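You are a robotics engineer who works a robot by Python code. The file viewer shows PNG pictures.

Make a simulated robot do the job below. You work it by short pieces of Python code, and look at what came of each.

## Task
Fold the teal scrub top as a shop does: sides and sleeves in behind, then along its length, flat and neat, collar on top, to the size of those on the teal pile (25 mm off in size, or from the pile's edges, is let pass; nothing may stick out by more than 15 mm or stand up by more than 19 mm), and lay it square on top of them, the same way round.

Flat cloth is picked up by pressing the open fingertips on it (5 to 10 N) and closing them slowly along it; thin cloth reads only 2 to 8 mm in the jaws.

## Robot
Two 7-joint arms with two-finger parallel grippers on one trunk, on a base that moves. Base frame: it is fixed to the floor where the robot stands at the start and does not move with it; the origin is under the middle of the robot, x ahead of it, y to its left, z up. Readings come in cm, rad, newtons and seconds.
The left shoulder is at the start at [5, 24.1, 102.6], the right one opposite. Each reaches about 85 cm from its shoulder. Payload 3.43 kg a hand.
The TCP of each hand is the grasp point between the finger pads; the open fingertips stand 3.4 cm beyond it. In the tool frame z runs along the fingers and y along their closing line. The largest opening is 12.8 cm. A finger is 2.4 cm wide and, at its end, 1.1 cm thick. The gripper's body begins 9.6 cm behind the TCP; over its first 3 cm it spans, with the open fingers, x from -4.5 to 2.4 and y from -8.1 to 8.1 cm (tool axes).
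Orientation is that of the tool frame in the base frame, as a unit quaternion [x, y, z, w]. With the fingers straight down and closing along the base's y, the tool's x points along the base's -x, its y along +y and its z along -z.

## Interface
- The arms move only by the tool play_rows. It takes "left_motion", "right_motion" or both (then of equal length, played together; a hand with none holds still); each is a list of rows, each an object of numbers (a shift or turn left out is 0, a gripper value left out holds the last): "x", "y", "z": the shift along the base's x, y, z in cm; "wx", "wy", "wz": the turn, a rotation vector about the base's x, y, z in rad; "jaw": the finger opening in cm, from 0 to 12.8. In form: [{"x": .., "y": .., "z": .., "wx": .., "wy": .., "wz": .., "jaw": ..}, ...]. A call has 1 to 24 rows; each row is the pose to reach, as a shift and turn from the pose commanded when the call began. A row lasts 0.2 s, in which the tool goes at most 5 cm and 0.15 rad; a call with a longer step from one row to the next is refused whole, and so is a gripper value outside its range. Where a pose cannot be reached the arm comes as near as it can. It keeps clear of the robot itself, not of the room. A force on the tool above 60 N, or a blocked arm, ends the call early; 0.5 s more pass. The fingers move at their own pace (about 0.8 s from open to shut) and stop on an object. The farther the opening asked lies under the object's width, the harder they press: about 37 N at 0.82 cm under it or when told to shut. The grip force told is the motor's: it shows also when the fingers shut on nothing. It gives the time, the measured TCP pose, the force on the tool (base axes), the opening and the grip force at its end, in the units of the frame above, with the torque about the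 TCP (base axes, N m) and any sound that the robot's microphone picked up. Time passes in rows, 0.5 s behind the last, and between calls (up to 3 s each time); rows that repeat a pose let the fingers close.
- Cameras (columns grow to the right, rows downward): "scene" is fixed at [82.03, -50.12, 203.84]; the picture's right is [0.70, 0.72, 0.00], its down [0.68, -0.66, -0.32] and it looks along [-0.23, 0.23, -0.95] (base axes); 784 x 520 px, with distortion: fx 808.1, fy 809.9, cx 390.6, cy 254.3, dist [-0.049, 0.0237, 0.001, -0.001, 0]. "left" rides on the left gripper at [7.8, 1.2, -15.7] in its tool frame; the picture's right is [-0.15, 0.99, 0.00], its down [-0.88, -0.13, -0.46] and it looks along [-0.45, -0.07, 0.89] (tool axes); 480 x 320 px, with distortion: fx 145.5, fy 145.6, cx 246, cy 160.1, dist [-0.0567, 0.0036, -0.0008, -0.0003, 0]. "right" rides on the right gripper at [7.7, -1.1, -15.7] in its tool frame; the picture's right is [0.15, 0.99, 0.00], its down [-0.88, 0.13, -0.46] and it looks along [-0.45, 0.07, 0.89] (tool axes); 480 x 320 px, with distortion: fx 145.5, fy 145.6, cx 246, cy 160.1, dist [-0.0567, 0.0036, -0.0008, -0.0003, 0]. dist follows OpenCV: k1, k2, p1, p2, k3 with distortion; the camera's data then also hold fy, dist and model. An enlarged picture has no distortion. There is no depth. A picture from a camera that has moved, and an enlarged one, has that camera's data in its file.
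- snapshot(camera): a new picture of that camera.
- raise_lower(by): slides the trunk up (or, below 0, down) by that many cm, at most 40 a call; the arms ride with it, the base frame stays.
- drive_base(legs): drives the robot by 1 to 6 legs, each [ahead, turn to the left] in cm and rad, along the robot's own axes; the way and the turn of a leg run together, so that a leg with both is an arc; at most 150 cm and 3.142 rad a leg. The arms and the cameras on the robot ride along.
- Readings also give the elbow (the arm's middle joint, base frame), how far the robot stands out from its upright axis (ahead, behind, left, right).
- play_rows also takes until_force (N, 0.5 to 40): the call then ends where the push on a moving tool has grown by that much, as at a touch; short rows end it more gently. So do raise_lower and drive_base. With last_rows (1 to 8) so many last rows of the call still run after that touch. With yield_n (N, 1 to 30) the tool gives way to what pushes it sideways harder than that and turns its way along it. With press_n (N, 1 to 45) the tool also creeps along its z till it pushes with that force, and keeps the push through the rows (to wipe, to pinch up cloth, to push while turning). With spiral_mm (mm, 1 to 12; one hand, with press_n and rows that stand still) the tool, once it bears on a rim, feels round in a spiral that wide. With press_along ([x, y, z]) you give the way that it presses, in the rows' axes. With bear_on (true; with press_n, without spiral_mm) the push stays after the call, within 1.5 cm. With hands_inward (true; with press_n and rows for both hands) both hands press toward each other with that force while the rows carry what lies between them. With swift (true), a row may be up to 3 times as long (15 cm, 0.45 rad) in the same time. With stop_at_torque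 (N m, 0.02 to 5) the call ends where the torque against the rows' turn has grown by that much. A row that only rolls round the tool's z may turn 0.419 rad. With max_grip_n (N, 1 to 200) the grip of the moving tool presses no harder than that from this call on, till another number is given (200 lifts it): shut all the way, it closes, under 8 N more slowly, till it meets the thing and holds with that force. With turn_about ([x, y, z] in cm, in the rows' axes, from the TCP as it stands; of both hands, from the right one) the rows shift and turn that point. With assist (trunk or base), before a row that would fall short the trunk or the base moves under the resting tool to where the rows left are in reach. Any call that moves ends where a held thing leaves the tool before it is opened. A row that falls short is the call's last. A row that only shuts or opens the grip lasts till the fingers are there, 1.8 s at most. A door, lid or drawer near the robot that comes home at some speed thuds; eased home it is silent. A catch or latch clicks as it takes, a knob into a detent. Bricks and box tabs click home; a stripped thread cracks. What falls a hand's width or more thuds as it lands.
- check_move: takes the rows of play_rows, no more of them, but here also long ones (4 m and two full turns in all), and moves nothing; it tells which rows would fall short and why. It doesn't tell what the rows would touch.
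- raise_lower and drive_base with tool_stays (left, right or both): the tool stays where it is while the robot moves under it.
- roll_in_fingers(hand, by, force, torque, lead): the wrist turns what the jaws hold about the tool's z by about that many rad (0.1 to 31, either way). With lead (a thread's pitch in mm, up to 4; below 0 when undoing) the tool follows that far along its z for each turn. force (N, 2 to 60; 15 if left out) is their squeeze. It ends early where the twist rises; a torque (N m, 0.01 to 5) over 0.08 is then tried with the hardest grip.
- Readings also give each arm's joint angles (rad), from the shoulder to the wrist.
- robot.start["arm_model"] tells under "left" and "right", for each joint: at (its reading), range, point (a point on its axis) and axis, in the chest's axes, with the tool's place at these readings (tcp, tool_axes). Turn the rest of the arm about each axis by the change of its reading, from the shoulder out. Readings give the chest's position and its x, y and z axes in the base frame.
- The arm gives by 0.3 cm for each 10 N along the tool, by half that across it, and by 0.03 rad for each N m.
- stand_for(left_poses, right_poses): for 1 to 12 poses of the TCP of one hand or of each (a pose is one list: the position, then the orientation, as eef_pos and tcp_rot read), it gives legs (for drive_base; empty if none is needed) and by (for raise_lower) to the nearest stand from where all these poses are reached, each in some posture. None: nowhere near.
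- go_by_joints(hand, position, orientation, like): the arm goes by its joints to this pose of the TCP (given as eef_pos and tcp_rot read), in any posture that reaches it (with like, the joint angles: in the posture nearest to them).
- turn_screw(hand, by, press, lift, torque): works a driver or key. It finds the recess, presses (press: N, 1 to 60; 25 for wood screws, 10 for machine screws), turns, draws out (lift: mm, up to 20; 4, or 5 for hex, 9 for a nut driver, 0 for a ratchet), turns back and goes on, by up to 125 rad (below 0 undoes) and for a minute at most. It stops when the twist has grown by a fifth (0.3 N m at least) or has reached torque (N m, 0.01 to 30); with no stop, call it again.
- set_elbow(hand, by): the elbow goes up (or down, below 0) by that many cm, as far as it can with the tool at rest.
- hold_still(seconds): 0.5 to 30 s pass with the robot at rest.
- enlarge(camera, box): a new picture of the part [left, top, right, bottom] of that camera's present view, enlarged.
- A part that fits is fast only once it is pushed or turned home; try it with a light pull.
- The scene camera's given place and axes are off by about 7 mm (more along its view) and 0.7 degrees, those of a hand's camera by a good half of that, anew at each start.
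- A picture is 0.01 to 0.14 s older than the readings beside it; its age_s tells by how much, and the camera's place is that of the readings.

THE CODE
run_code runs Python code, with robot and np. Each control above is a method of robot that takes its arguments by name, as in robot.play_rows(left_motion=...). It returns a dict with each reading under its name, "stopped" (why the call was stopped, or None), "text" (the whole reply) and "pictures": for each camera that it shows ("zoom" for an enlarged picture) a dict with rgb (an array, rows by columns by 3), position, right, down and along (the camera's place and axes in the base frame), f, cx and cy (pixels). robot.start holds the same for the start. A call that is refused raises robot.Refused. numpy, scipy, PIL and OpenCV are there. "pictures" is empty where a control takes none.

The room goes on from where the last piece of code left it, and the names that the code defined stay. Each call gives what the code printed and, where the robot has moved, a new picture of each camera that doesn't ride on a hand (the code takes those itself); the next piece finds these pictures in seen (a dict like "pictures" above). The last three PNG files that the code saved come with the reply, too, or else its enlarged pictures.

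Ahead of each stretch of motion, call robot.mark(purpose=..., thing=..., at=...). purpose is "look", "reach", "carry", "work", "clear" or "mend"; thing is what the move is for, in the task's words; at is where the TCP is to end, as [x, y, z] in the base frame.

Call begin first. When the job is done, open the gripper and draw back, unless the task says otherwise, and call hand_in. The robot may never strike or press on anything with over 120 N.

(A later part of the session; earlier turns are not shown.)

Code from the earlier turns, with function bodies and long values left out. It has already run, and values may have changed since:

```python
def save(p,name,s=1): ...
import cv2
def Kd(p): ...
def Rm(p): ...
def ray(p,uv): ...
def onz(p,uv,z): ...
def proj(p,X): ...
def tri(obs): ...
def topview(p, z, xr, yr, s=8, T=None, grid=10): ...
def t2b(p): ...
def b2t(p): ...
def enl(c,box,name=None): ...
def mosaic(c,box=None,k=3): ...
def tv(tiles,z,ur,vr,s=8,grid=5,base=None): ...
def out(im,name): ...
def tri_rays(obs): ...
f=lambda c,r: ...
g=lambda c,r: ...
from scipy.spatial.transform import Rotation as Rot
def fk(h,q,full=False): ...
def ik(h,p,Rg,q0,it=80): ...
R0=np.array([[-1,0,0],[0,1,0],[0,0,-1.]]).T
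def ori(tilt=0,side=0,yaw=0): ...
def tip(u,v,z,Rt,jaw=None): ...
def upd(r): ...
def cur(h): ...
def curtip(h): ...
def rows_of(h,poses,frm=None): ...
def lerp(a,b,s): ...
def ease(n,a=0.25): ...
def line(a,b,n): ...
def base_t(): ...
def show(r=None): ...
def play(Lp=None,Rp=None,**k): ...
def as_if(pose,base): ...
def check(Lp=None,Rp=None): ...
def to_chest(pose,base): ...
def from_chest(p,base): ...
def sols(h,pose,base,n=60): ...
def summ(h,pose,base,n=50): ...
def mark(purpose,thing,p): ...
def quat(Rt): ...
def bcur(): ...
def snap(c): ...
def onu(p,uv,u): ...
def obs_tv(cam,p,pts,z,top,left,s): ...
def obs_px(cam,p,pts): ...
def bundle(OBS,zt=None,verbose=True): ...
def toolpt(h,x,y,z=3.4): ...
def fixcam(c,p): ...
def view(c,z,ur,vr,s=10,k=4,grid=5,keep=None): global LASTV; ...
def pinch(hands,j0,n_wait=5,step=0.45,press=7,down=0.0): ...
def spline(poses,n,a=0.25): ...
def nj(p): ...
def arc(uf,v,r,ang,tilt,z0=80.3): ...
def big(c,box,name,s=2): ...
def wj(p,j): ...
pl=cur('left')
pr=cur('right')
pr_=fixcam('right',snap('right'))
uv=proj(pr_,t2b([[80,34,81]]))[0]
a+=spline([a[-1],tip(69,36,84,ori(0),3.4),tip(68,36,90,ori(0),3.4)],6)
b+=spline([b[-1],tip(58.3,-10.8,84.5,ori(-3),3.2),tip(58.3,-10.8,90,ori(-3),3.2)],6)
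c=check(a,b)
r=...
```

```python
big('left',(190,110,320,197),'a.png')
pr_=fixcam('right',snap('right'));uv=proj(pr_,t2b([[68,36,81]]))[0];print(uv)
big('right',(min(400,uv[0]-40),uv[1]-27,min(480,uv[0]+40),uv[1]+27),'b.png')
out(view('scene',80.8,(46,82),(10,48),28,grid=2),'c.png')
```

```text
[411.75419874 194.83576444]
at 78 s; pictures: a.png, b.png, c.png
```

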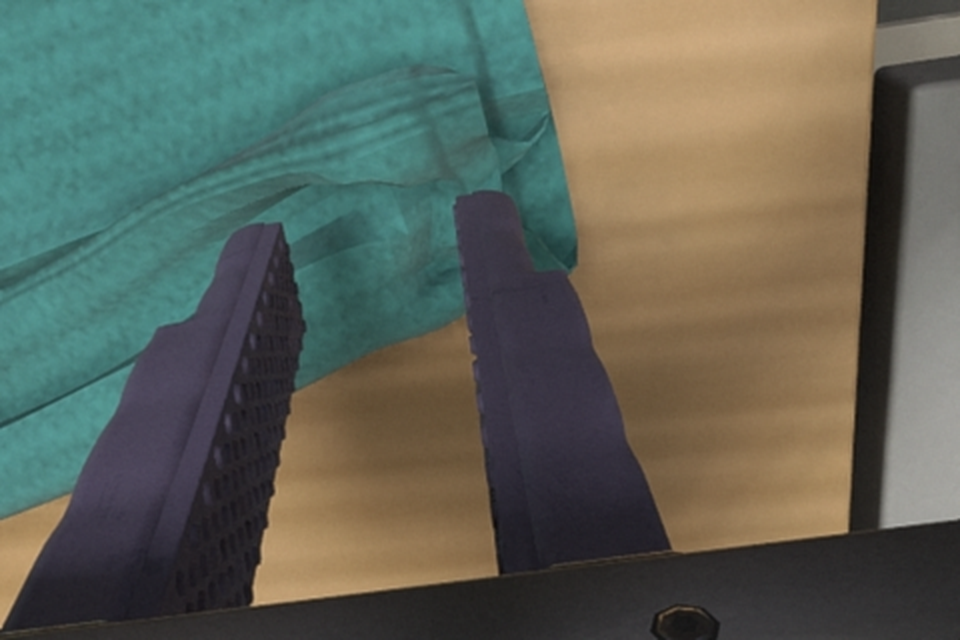

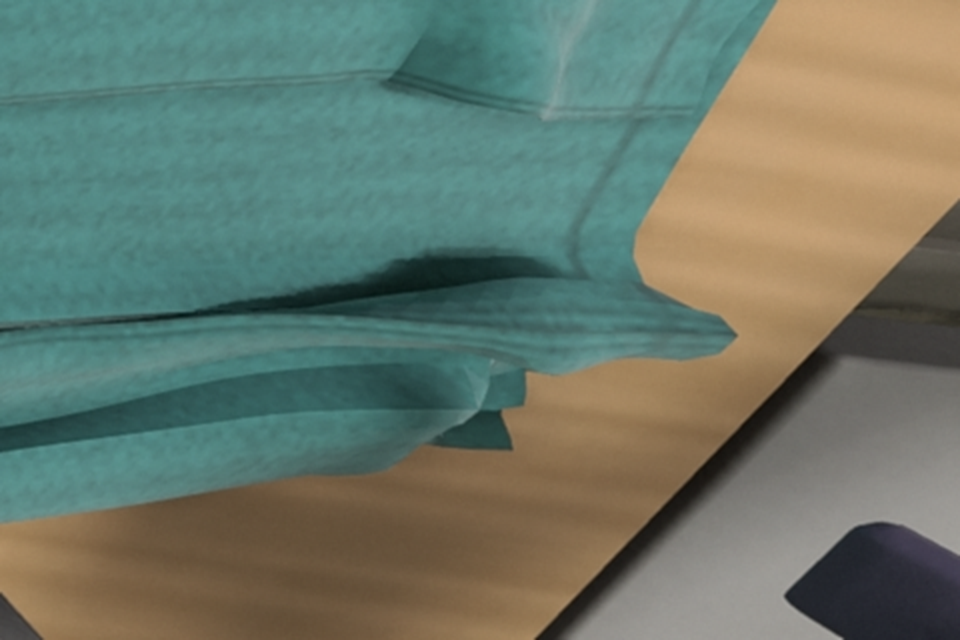

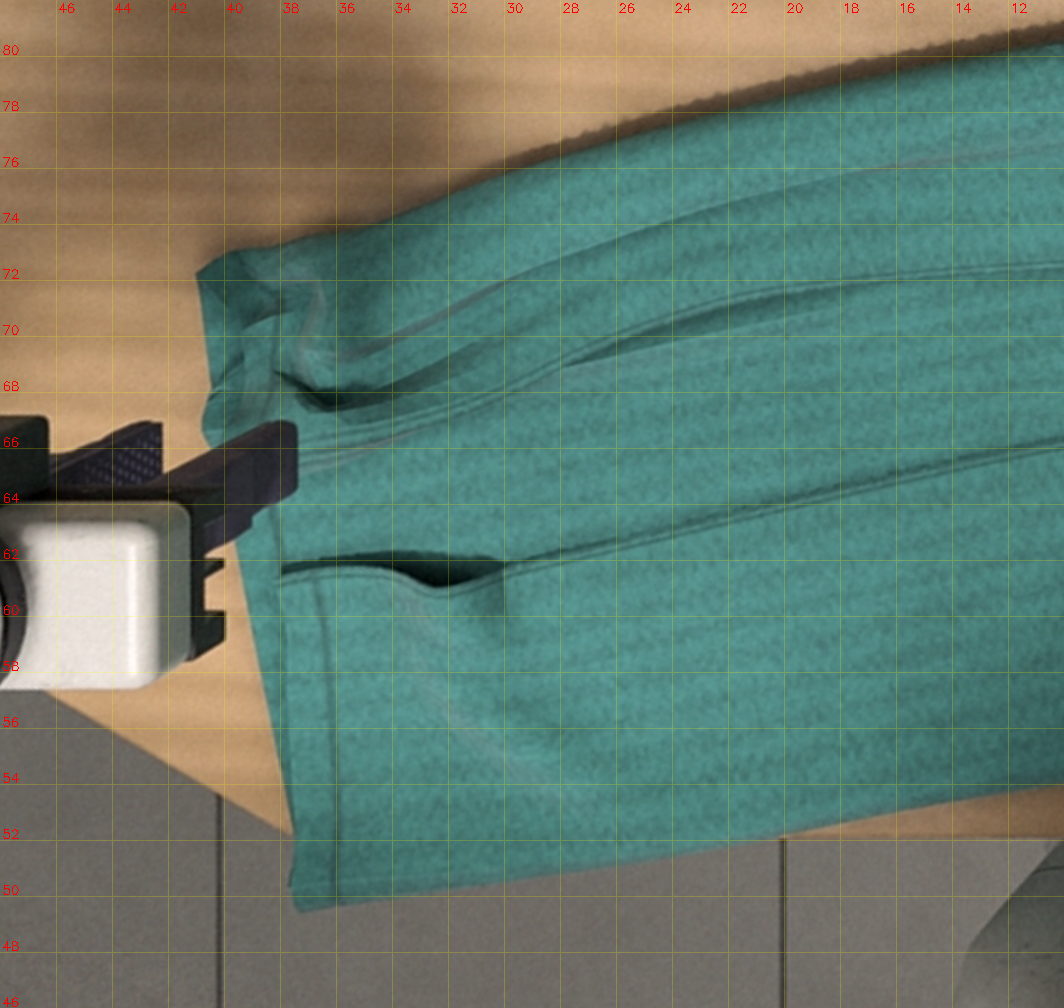

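```python
pa=fixcam('left',big('left',(190,110,320,197),'a.png'));pb=fixcam('right',big('right',(uv[0]-40,uv[1]-27,uv[0]+40,uv[1]+27),'b.png'))
def tr(*o):
    X,e=tri(list(o));print(b2t(X).round(2),e);return b2t(X)
C=tr((pa,(476/2,81/2)),(pb,(737/2,335/2)))
def draw(p,pts,name,s=2):
    im=cv2.resize(np.asarray(p['rgb']).astype(np.uint8),None,fx=s,fy=s,interpolation=cv2.INTER_CUBIC)
    for q,(x,y) in zip(pts,proj(p,t2b(pts))): cv2.circle(im,(int(x*s),int(y*s)),3,(255,0,0),-1)
    out(im,name)
# seam points of the left picture, tried at several heights in the right picture
pts=[]
for q in [(420,66),(330,130),(240,165),(120,225)]:
    for z in (81,82,83,84): pts.append(b2t(onz(pa,(q[0]/2,q[1]/2),z))[0])
pts=np.array(pts);print(pts.round(1));draw(pb,pts,'b.png')
pc=fixcam('scene',big('scene',(610,195,700,255),'c.png'))
```

```text
[65.91 38.6  84.3 ] [array([-0.1,  1.5]), array([ 0.8, -1.2])]
[[66.  37.3 81. ]
 [65.8 37.3 82. ]
 [65.6 37.3 83. ]
 [65.4 37.3 84. ]
 [67.3 34.6 81. ]
 [67.1 34.7 82. ]
 [66.8 34.8 83. ]
 [66.6 34.9 84. ]
 [67.9 31.9 81. ]
 [67.6 32.1 82. ]
 [67.4 32.3 83. ]
 [67.1 32.5 84. ]
 [69.1 28.1 81. ]
 [68.8 28.4 82. ]
 [68.5 28.8 83. ]
 [68.2 29.1 84. ]]
at 78 s; pictures: a.png, b.png, c.png
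```

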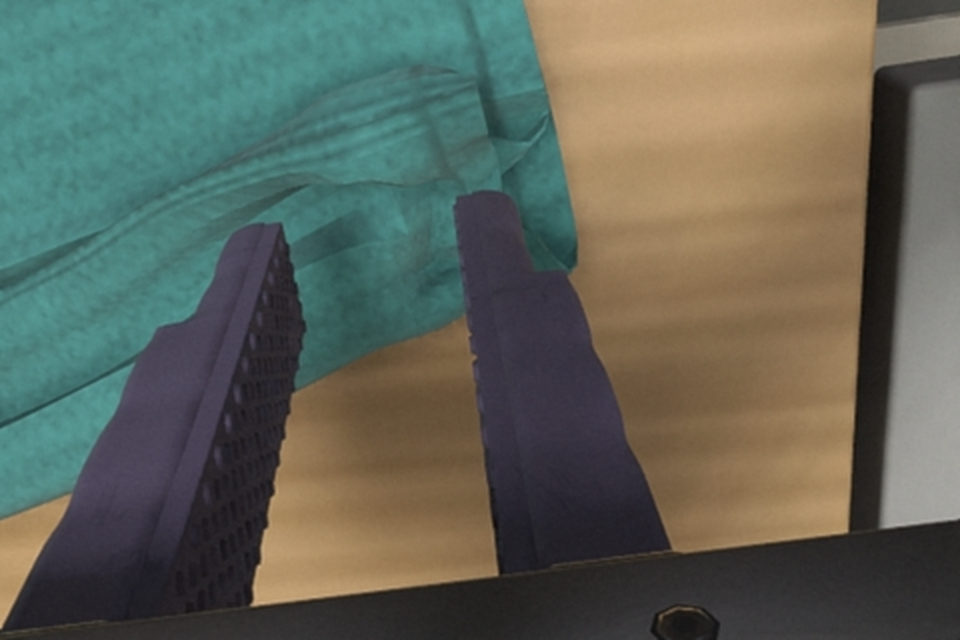

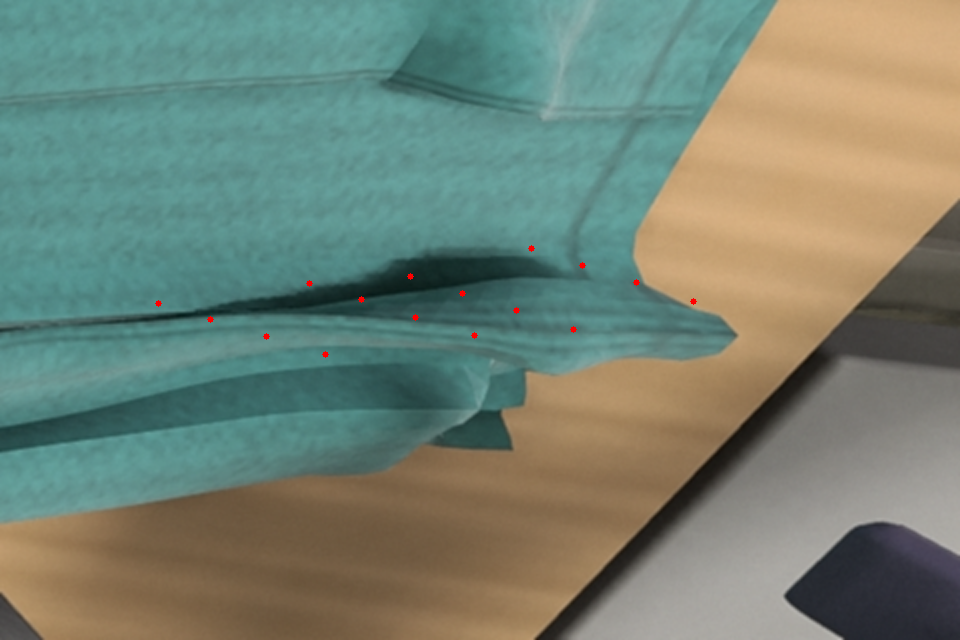

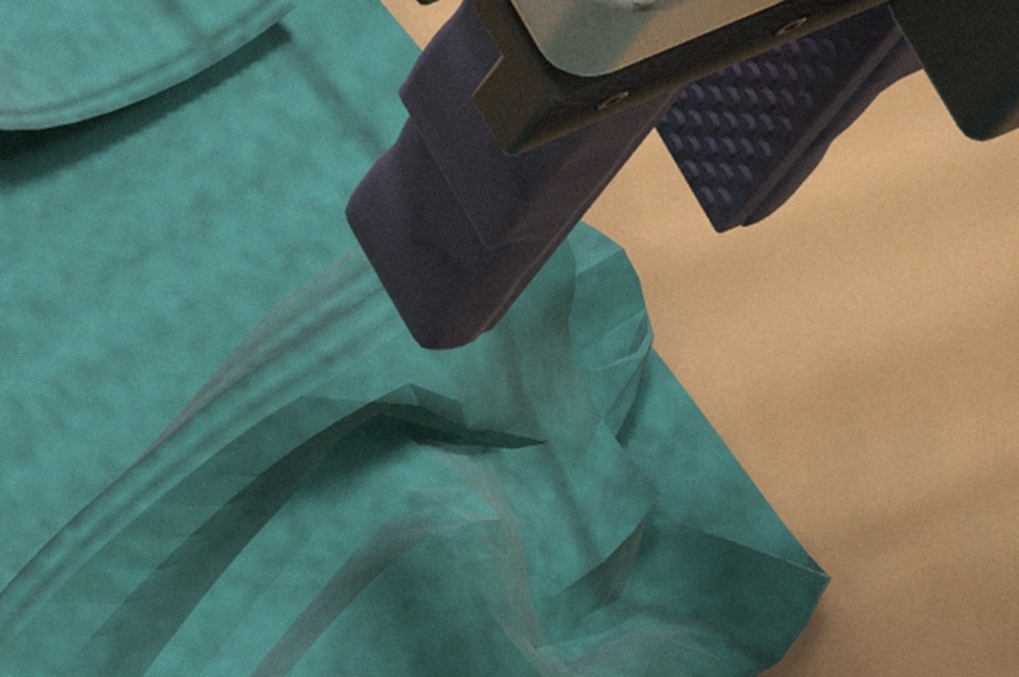

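```python
def ori2(tilt=0,spin=0,side=0,yaw=0):
    return (Rot.from_euler('z',yaw,degrees=True)*Rot.from_euler('x',side,degrees=True)*Rot.from_euler('y',-tilt,degrees=True)*Rot.from_euler('z',spin,degrees=True)).as_matrix()@R0
g=tip(67.0,36.8,82.7,ori2(22,-90,0,10),4.8)
pre=tip(65.6,36.6,87.0,ori2(20,-82,0,10),4.8)
a=spline([cur('left'),tip(66.3,36.3,89,ori2(10,-41,0,5),4.3),pre],14,0.15)+line(pre,g,4)
nxt=[tip(72,37,88,ori2(15,-90,0,8)),tip(82,37.3,88,ori2(5,-90,0,4)),tip(91.3,37.5,84.2,ori2(0,-90)),tip(84,37.5,88,ori2(10,-90)),tip(75,37.5,82.3,ori2(48,-90))]
c=check(a+nxt)
if 'every row' in c['text']:
    mark('mend','teal scrub top, bunched far hem corner',g[0])
    r=play(a);show(r)
    big('left',(180,100,320,193),'a.png');big('right',(uv[0]-40,uv[1]-27,uv[0]+40,uv[1]+27),'b.png');big('scene',(610,195,700,255),'c.png')
```

```text
every row is in reach
stopped: None
left tip [66.95 36.72 82.62] dir [ 0.37  0.06 -0.93] jaw 4.79 grip 0.0 F [ 1.4 -0.5 -0.4] elb [ 36.  55. 116.] q [ 1.65  1.66 -2.08  2.45  0.87 -1.12 -0.43]
right tip [ 58.26 -10.86  90.04] dir [-0.05 -0.   -1.  ] jaw 3.17 grip 0.1 F [-1.   1.4 -1.1] elb [ 64. -41. 114.] q [ 1.45  0.63 -1.47  2.4   1.58 -1.65  1.78]
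base [32.5   0.11  0.06] chest z 117.15 t 81.8
at 82 s; pictures: scene, a.png, b.png, c.png
```

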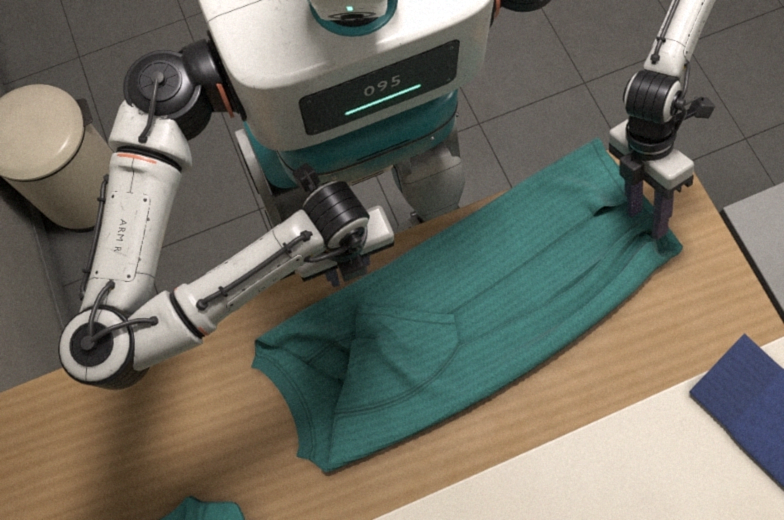

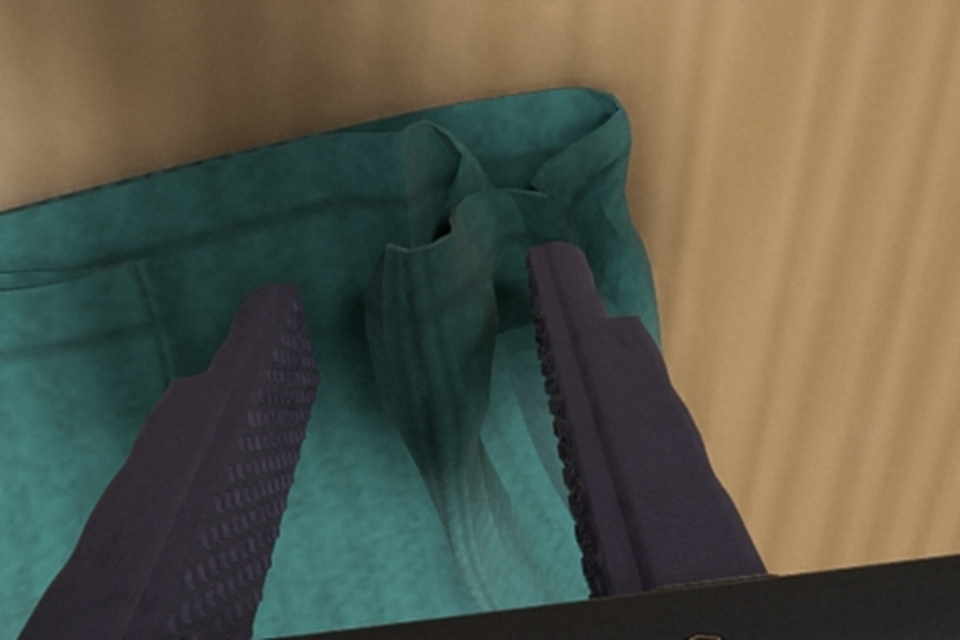

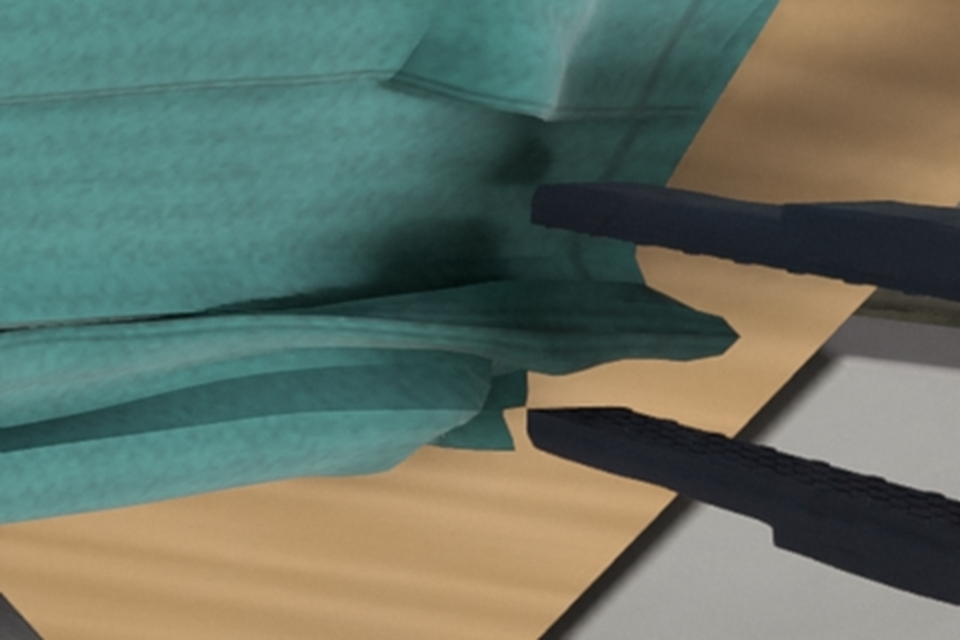

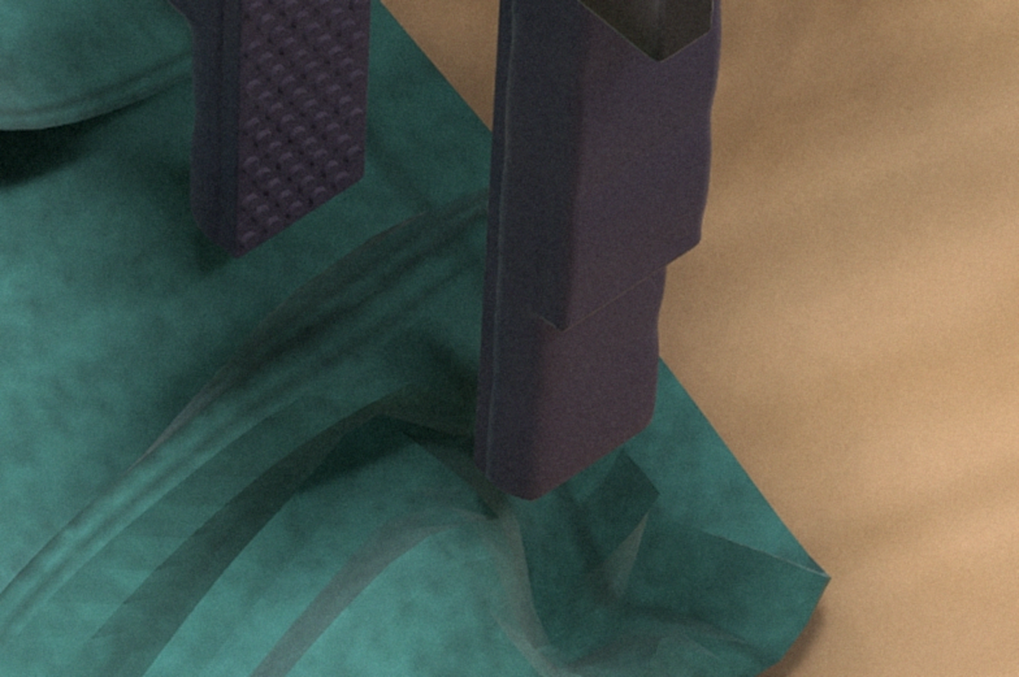

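```python
g0=cur('left');g1=tip(67.1,36.8,82.3,g0[1])
a=[wj(lerp(nj(g0),g1,min(1,(i+1)/3)),j) for i,j in enumerate((4,3.2,2.4,1.6,0.8,0,0,0))]
a+=spline([g1,tip(69.5,37,86,ori2(18,-90,0,9)),tip(76,37.4,87.5,ori2(8,-90,0,6)),tip(83,37.6,86,ori2(0,-90,0,3)),tip(88.5,37.7,84.5,ori2(-3,-90))],16)
c=check(a)
if 'every row' in c['text']:
    r=play(a);show(r)
    big('left',(100,70,320,217),'a.png');big('scene',(600,210,760,316),'b.png')
    out(view('scene',80.8,(46,92),(-35,48),15),'c.png')
```

```text
every row is in reach
stopped: None
left tip [88.54 37.78 84.57] dir [-0.05 -0.   -1.  ] jaw 0.26 grip 26.9 F [-0.6 -0.3  0.5] elb [ 61.  44. 118.] q [ 1.64  0.76 -1.91  1.08  1.77 -1.38 -1.28]
right tip [ 58.27 -10.87  90.05] dir [-0.05 -0.   -1.  ] jaw 3.17 grip 0.0 F [-1.2 -0.6  0.2] elb [ 64. -41. 114.] q [ 1.46  0.63 -1.47  2.4   1.59 -1.65  1.78]
base [32.49  0.11  0.06] chest z 117.08 t 87.5
at 88 s; pictures: scene, a.png, b.png, c.png
```

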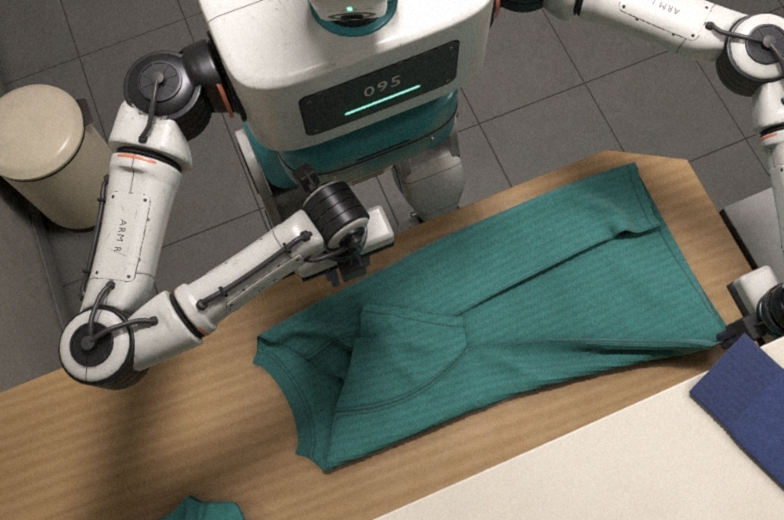

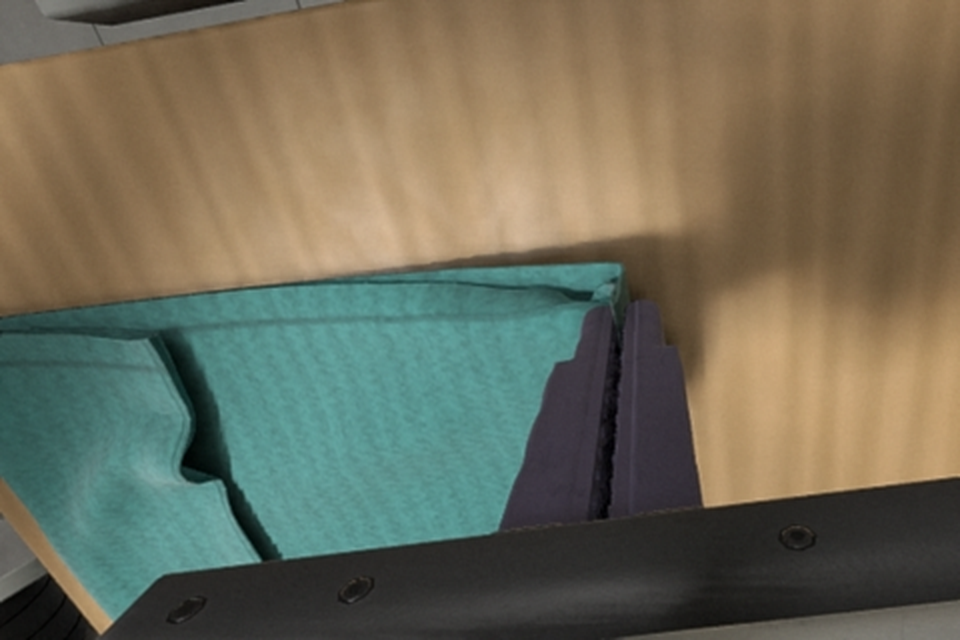

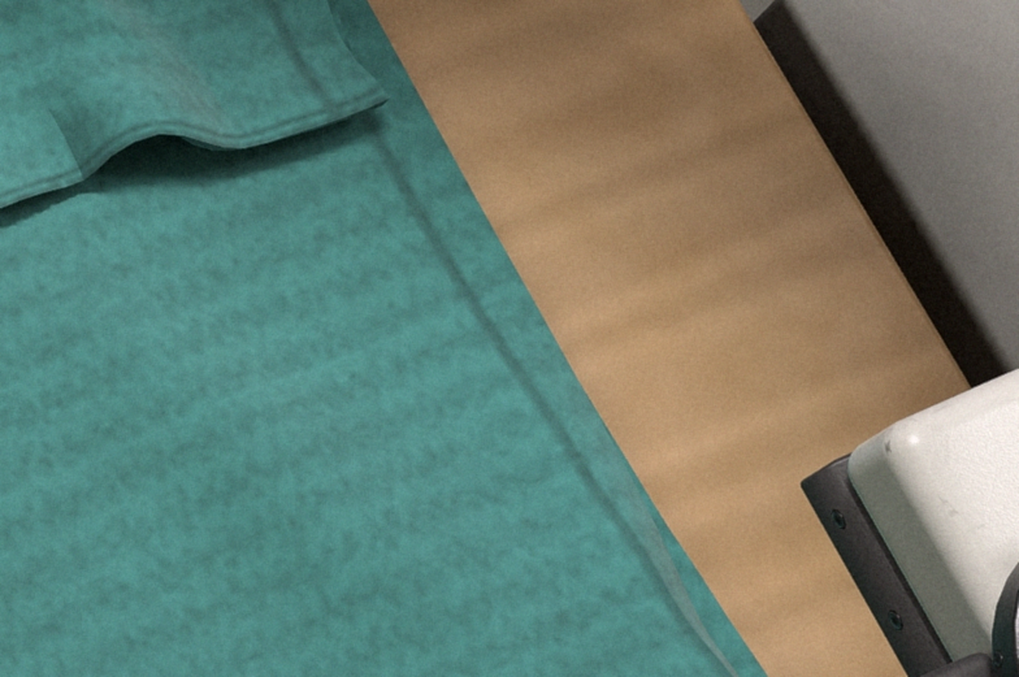

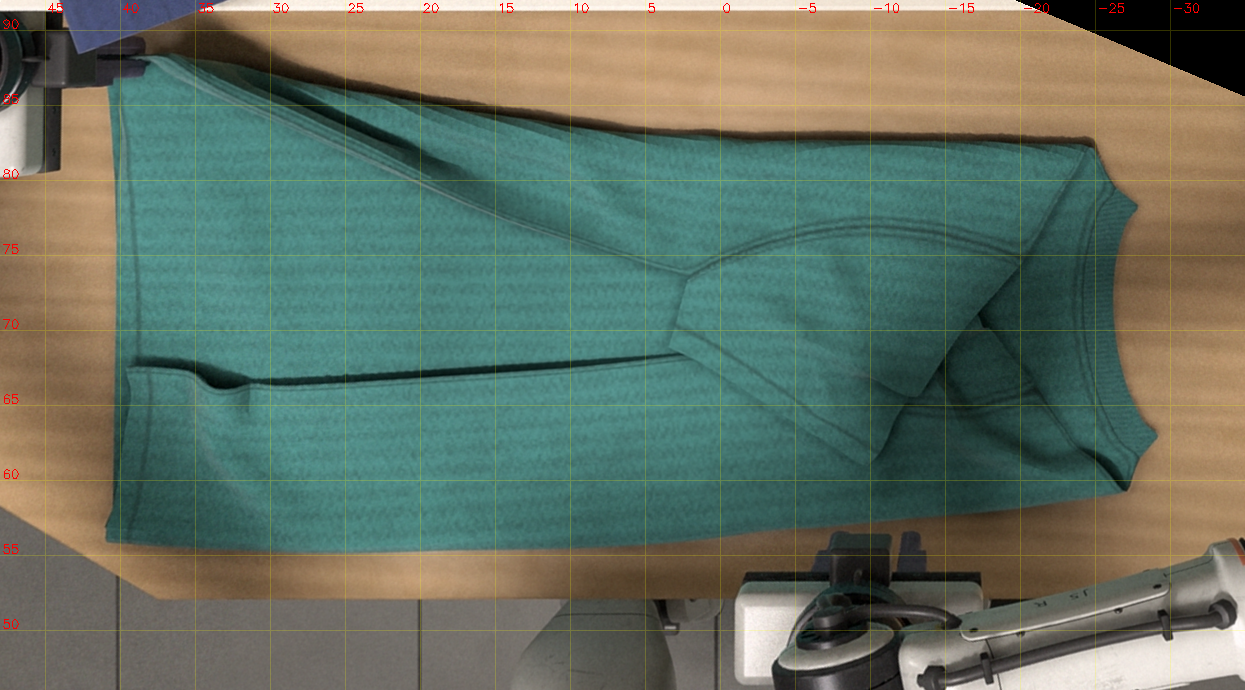

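```python
big('left',(215,115,275,155),'a.png')
a=spline([nj(cur('left')),tip(86.5,37.8,86.0,ori2(8,-90)),tip(83.3,37.9,86.6,ori2(22,-90)),tip(79.8,38,84.8,ori2(37,-90)),tip(76.8,38.1,82.1,ori2(50,-90))],14)
c=check(a)
if 'every row' in c['text']:
    mark('work','teal scrub top, fold far hem corner',a[-1][0])
    r=play(a);show(r)
    big('left',(170,90,320,190),'b.png')
    out(view('scene',80.8,(46,92),(-35,48),15),'c.png')
```

```text
every row is in reach
stopped: None
left tip [76.76 38.02 82.01] dir [ 0.76  0.   -0.65] jaw 0.26 grip 26.7 F [ 2.4 -0.5 -0.7] elb [ 38.  55. 116.] q [ 1.42  1.6  -2.16  2.28 -0.07 -0.68  0.03]
right tip [ 58.27 -10.87  90.04] dir [-0.05 -0.   -1.  ] jaw 3.17 grip 0.2 F [-1.2 -0.3  0.4] elb [ 64. -41. 114.] q [ 1.46  0.63 -1.47  2.4   1.59 -1.65  1.78]
base [32.5   0.11  0.06] chest z 117.08 t 90.9
at 91 s; pictures: scene, a.png, b.png, c.png
```

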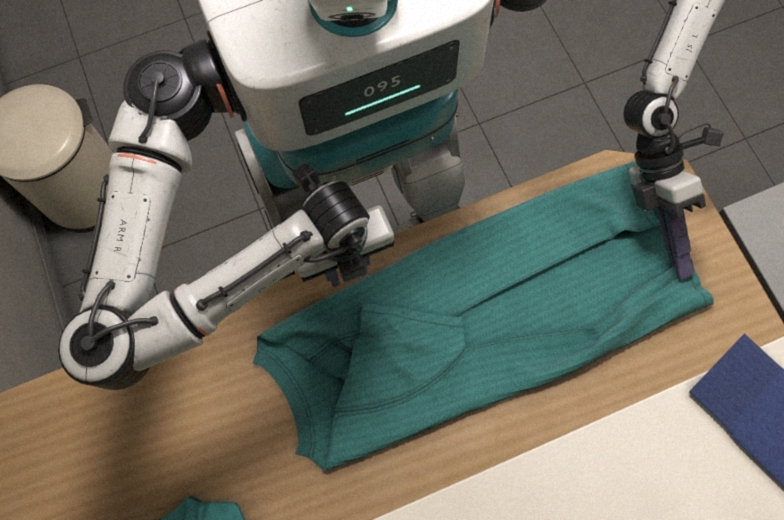

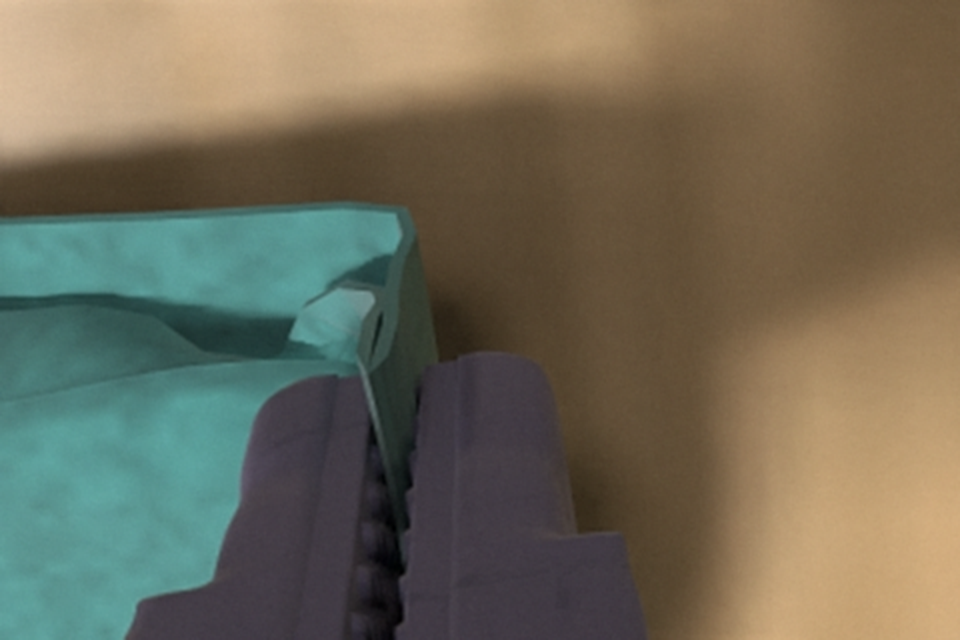

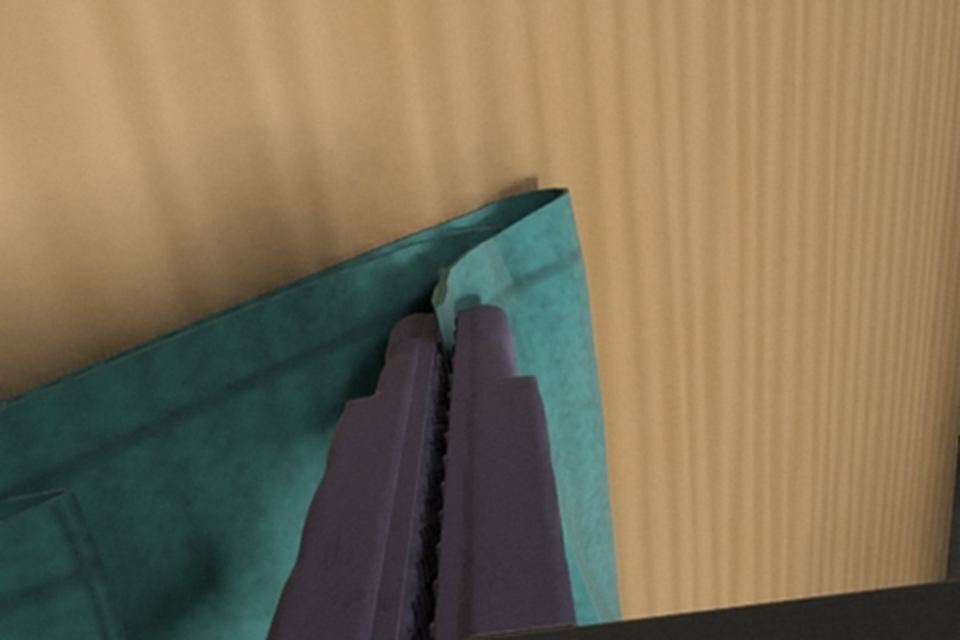

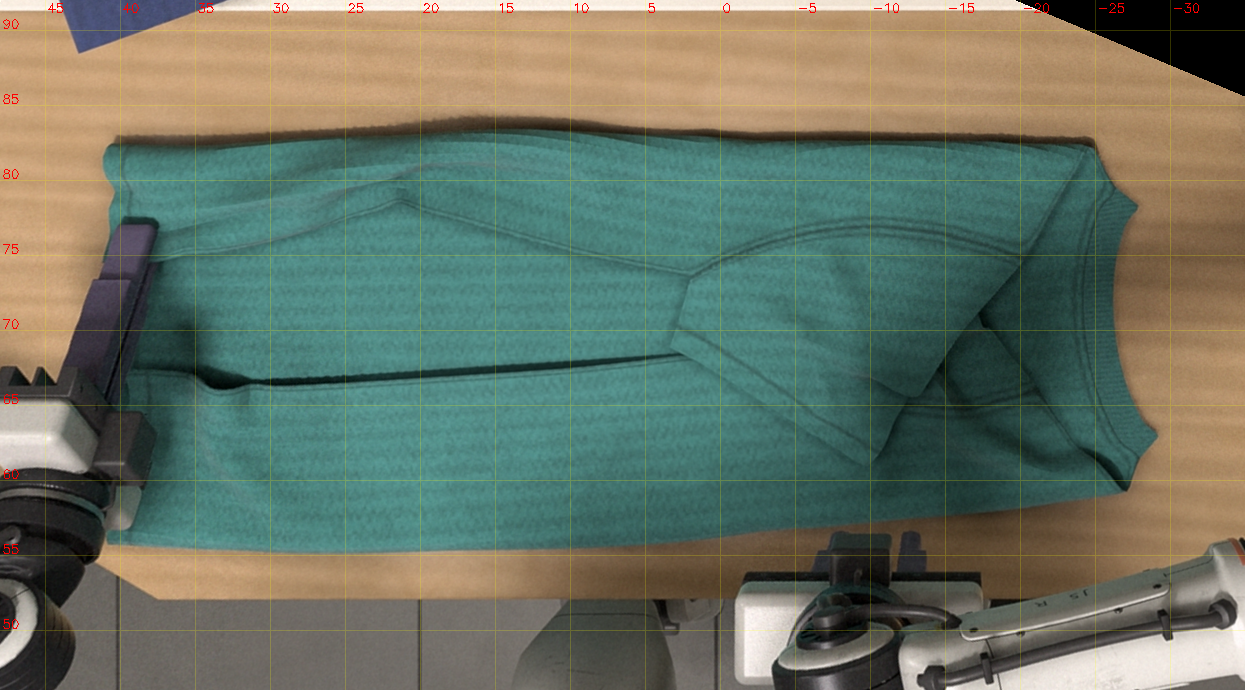

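```python
a=line(nj(cur('left')),tip(75.4,39.0,82.0,ori2(50,-90)),4)
r=play(a);show(r)
big('left',(200,110,350,210),'a.png');big('right',(300,150,450,250),'b.png')
out(view('scene',80.8,(46,92),(-35,48),15),'c.png')
```

```text
stopped: None
left tip [75.42 39.04 82.06] dir [ 0.77  0.   -0.64] jaw 0.26 grip 26.4 F [ 1.9 -1.8 -1. ] elb [ 36.  55. 116.] q [ 1.4   1.66 -2.16  2.29 -0.12 -0.64  0.04]
right tip [ 58.27 -10.88  90.03] dir [-0.05 -0.   -1.  ] jaw 3.17 grip 0.1 F [-1.  -0.4  0.2] elb [ 64. -41. 114.] q [ 1.46  0.63 -1.47  2.4   1.59 -1.65  1.78]
base [32.5   0.11  0.06] chest z 117.08 t 92.4
at 92 s; pictures: scene, a.png, b.png, c.png
```

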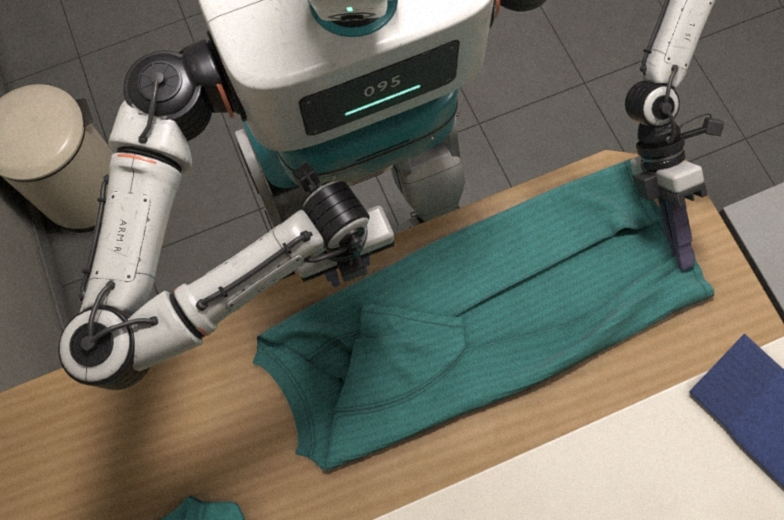

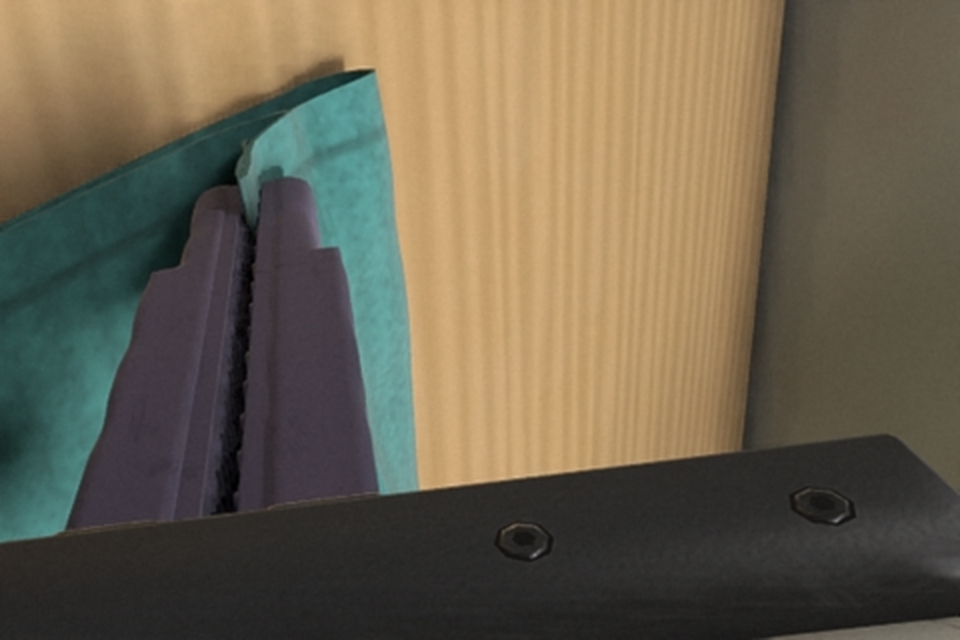

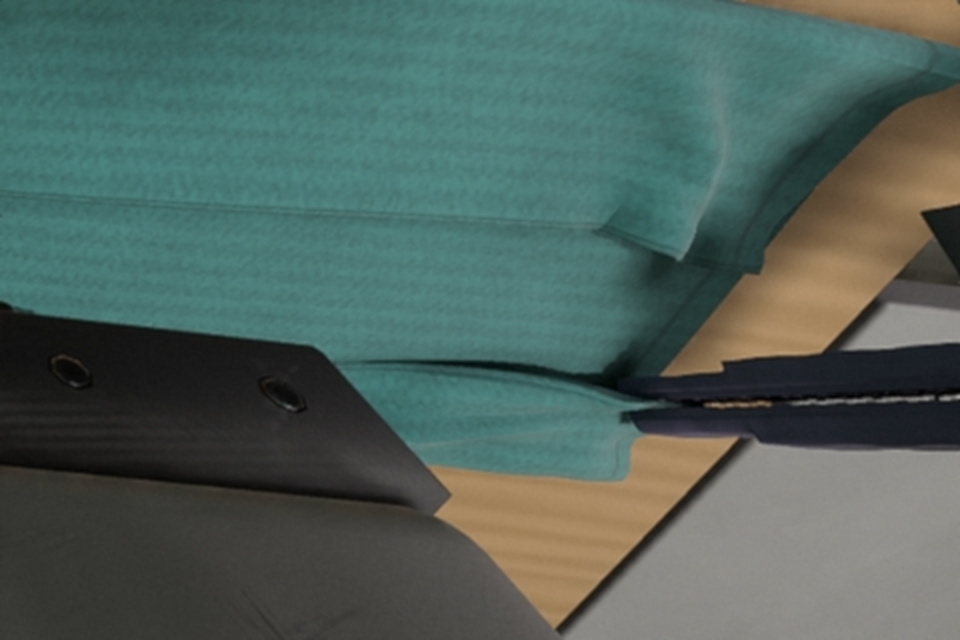

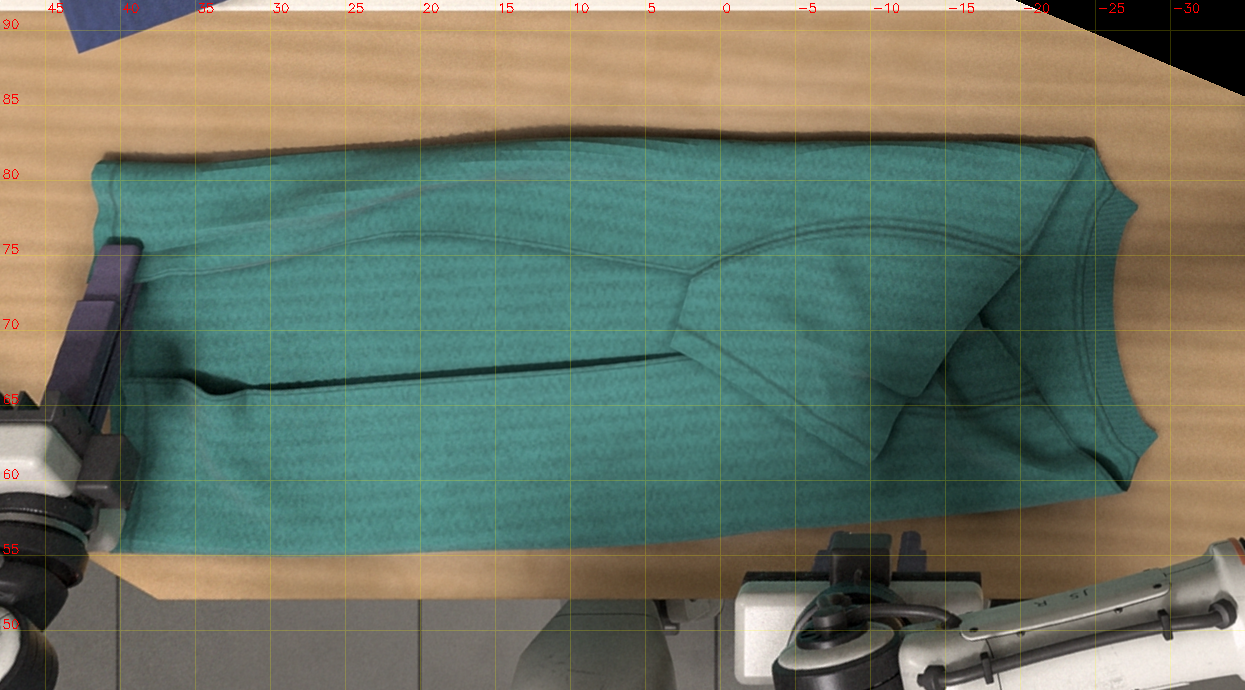

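```python
p0=cur('left')
a=[wj(p0,j) for j in (0.9,1.6,1.6)]+spline([wj(p0,1.6),tip(72.6,39,83.3,ori2(50,-90),1.8),tip(70,38,89,ori2(40,-80),3),tip(72,32,94,ori2(25,-55),4.2),tip(75,23,95,ori2(12,-28),4.2),tip(78,14,94,ori2(5,0),4.2)],21,0.12)
c=check(a)
if 'every row' in c['text']:
    mark('clear','teal scrub top, far hem corner',a[-1][0])
    r=play(a);show(r)
    save(snap('left'),'a.png',2)
    out(view('scene',80.8,(46,92),(-35,48),15),'c.png')
```

```text
left hand would fall short: row 11, 12, 13, 14, 15, 16 (row 11: joint 4 at its end (1 is at the shoulder); short by 0.6 cm and 0.017 rad; another posture of the arm reaches the last pose; with assist the robot looks for a place from which the rows are in reach)
at 92 s; pictures: scene
```

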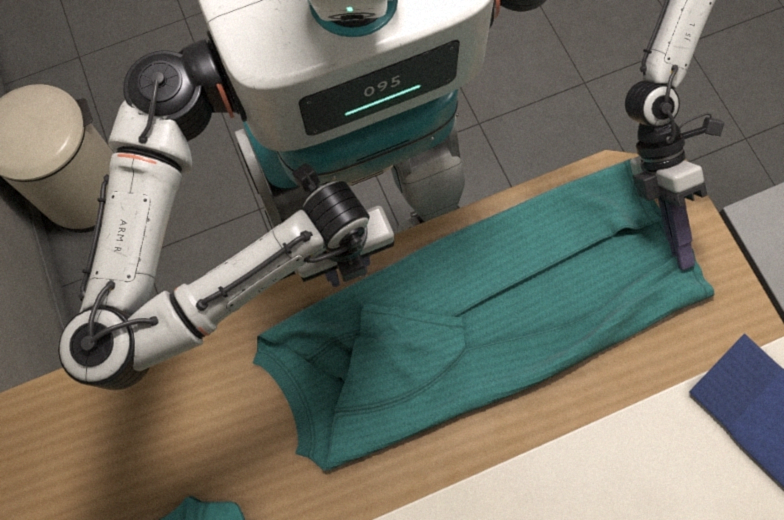

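```python
a=[wj(p0,j) for j in (0.9,1.6,1.6)]+spline([wj(p0,1.6),tip(72.6,39,83.4,ori2(44,-90),1.8),tip(72,38.5,88,ori2(24,-82),3),tip(74,33,93,ori2(12,-58),4.2),tip(76,24,95,ori2(7,-29),4.2),tip(78,14,94,ori2(5,0),4.2)],21,0.12)
c=check(a)
if 'every row' in c['text']:
    mark('clear','teal scrub top, far hem corner',a[-1][0])
    r=play(a);show(r)
    save(snap('left'),'a.png',2)
    out(view('scene',80.8,(46,92),(-35,48),15),'c.png')
```

```text
every row is in reach
stopped: None
left tip [78.05 13.97 94.02] dir [ 0.09 -0.   -1.  ] jaw 4.12 grip 0.1 F [0.6 0.2 0.2] elb [ 63.  41. 118.] q [ 1.61  0.64 -1.5   1.85  1.54 -1.62  1.21]
right tip [ 58.28 -10.86  90.03] dir [-0.05 -0.   -1.  ] jaw 3.17 grip 0.2 F [-1.2 -0.7  0.7] elb [ 64. -41. 114.] q [ 1.46  0.63 -1.47  2.4   1.58 -1.65  1.78]
base [32.5   0.11  0.06] chest z 117.18 t 98.4
at 98 s; pictures: scene, a.png, c.png
```

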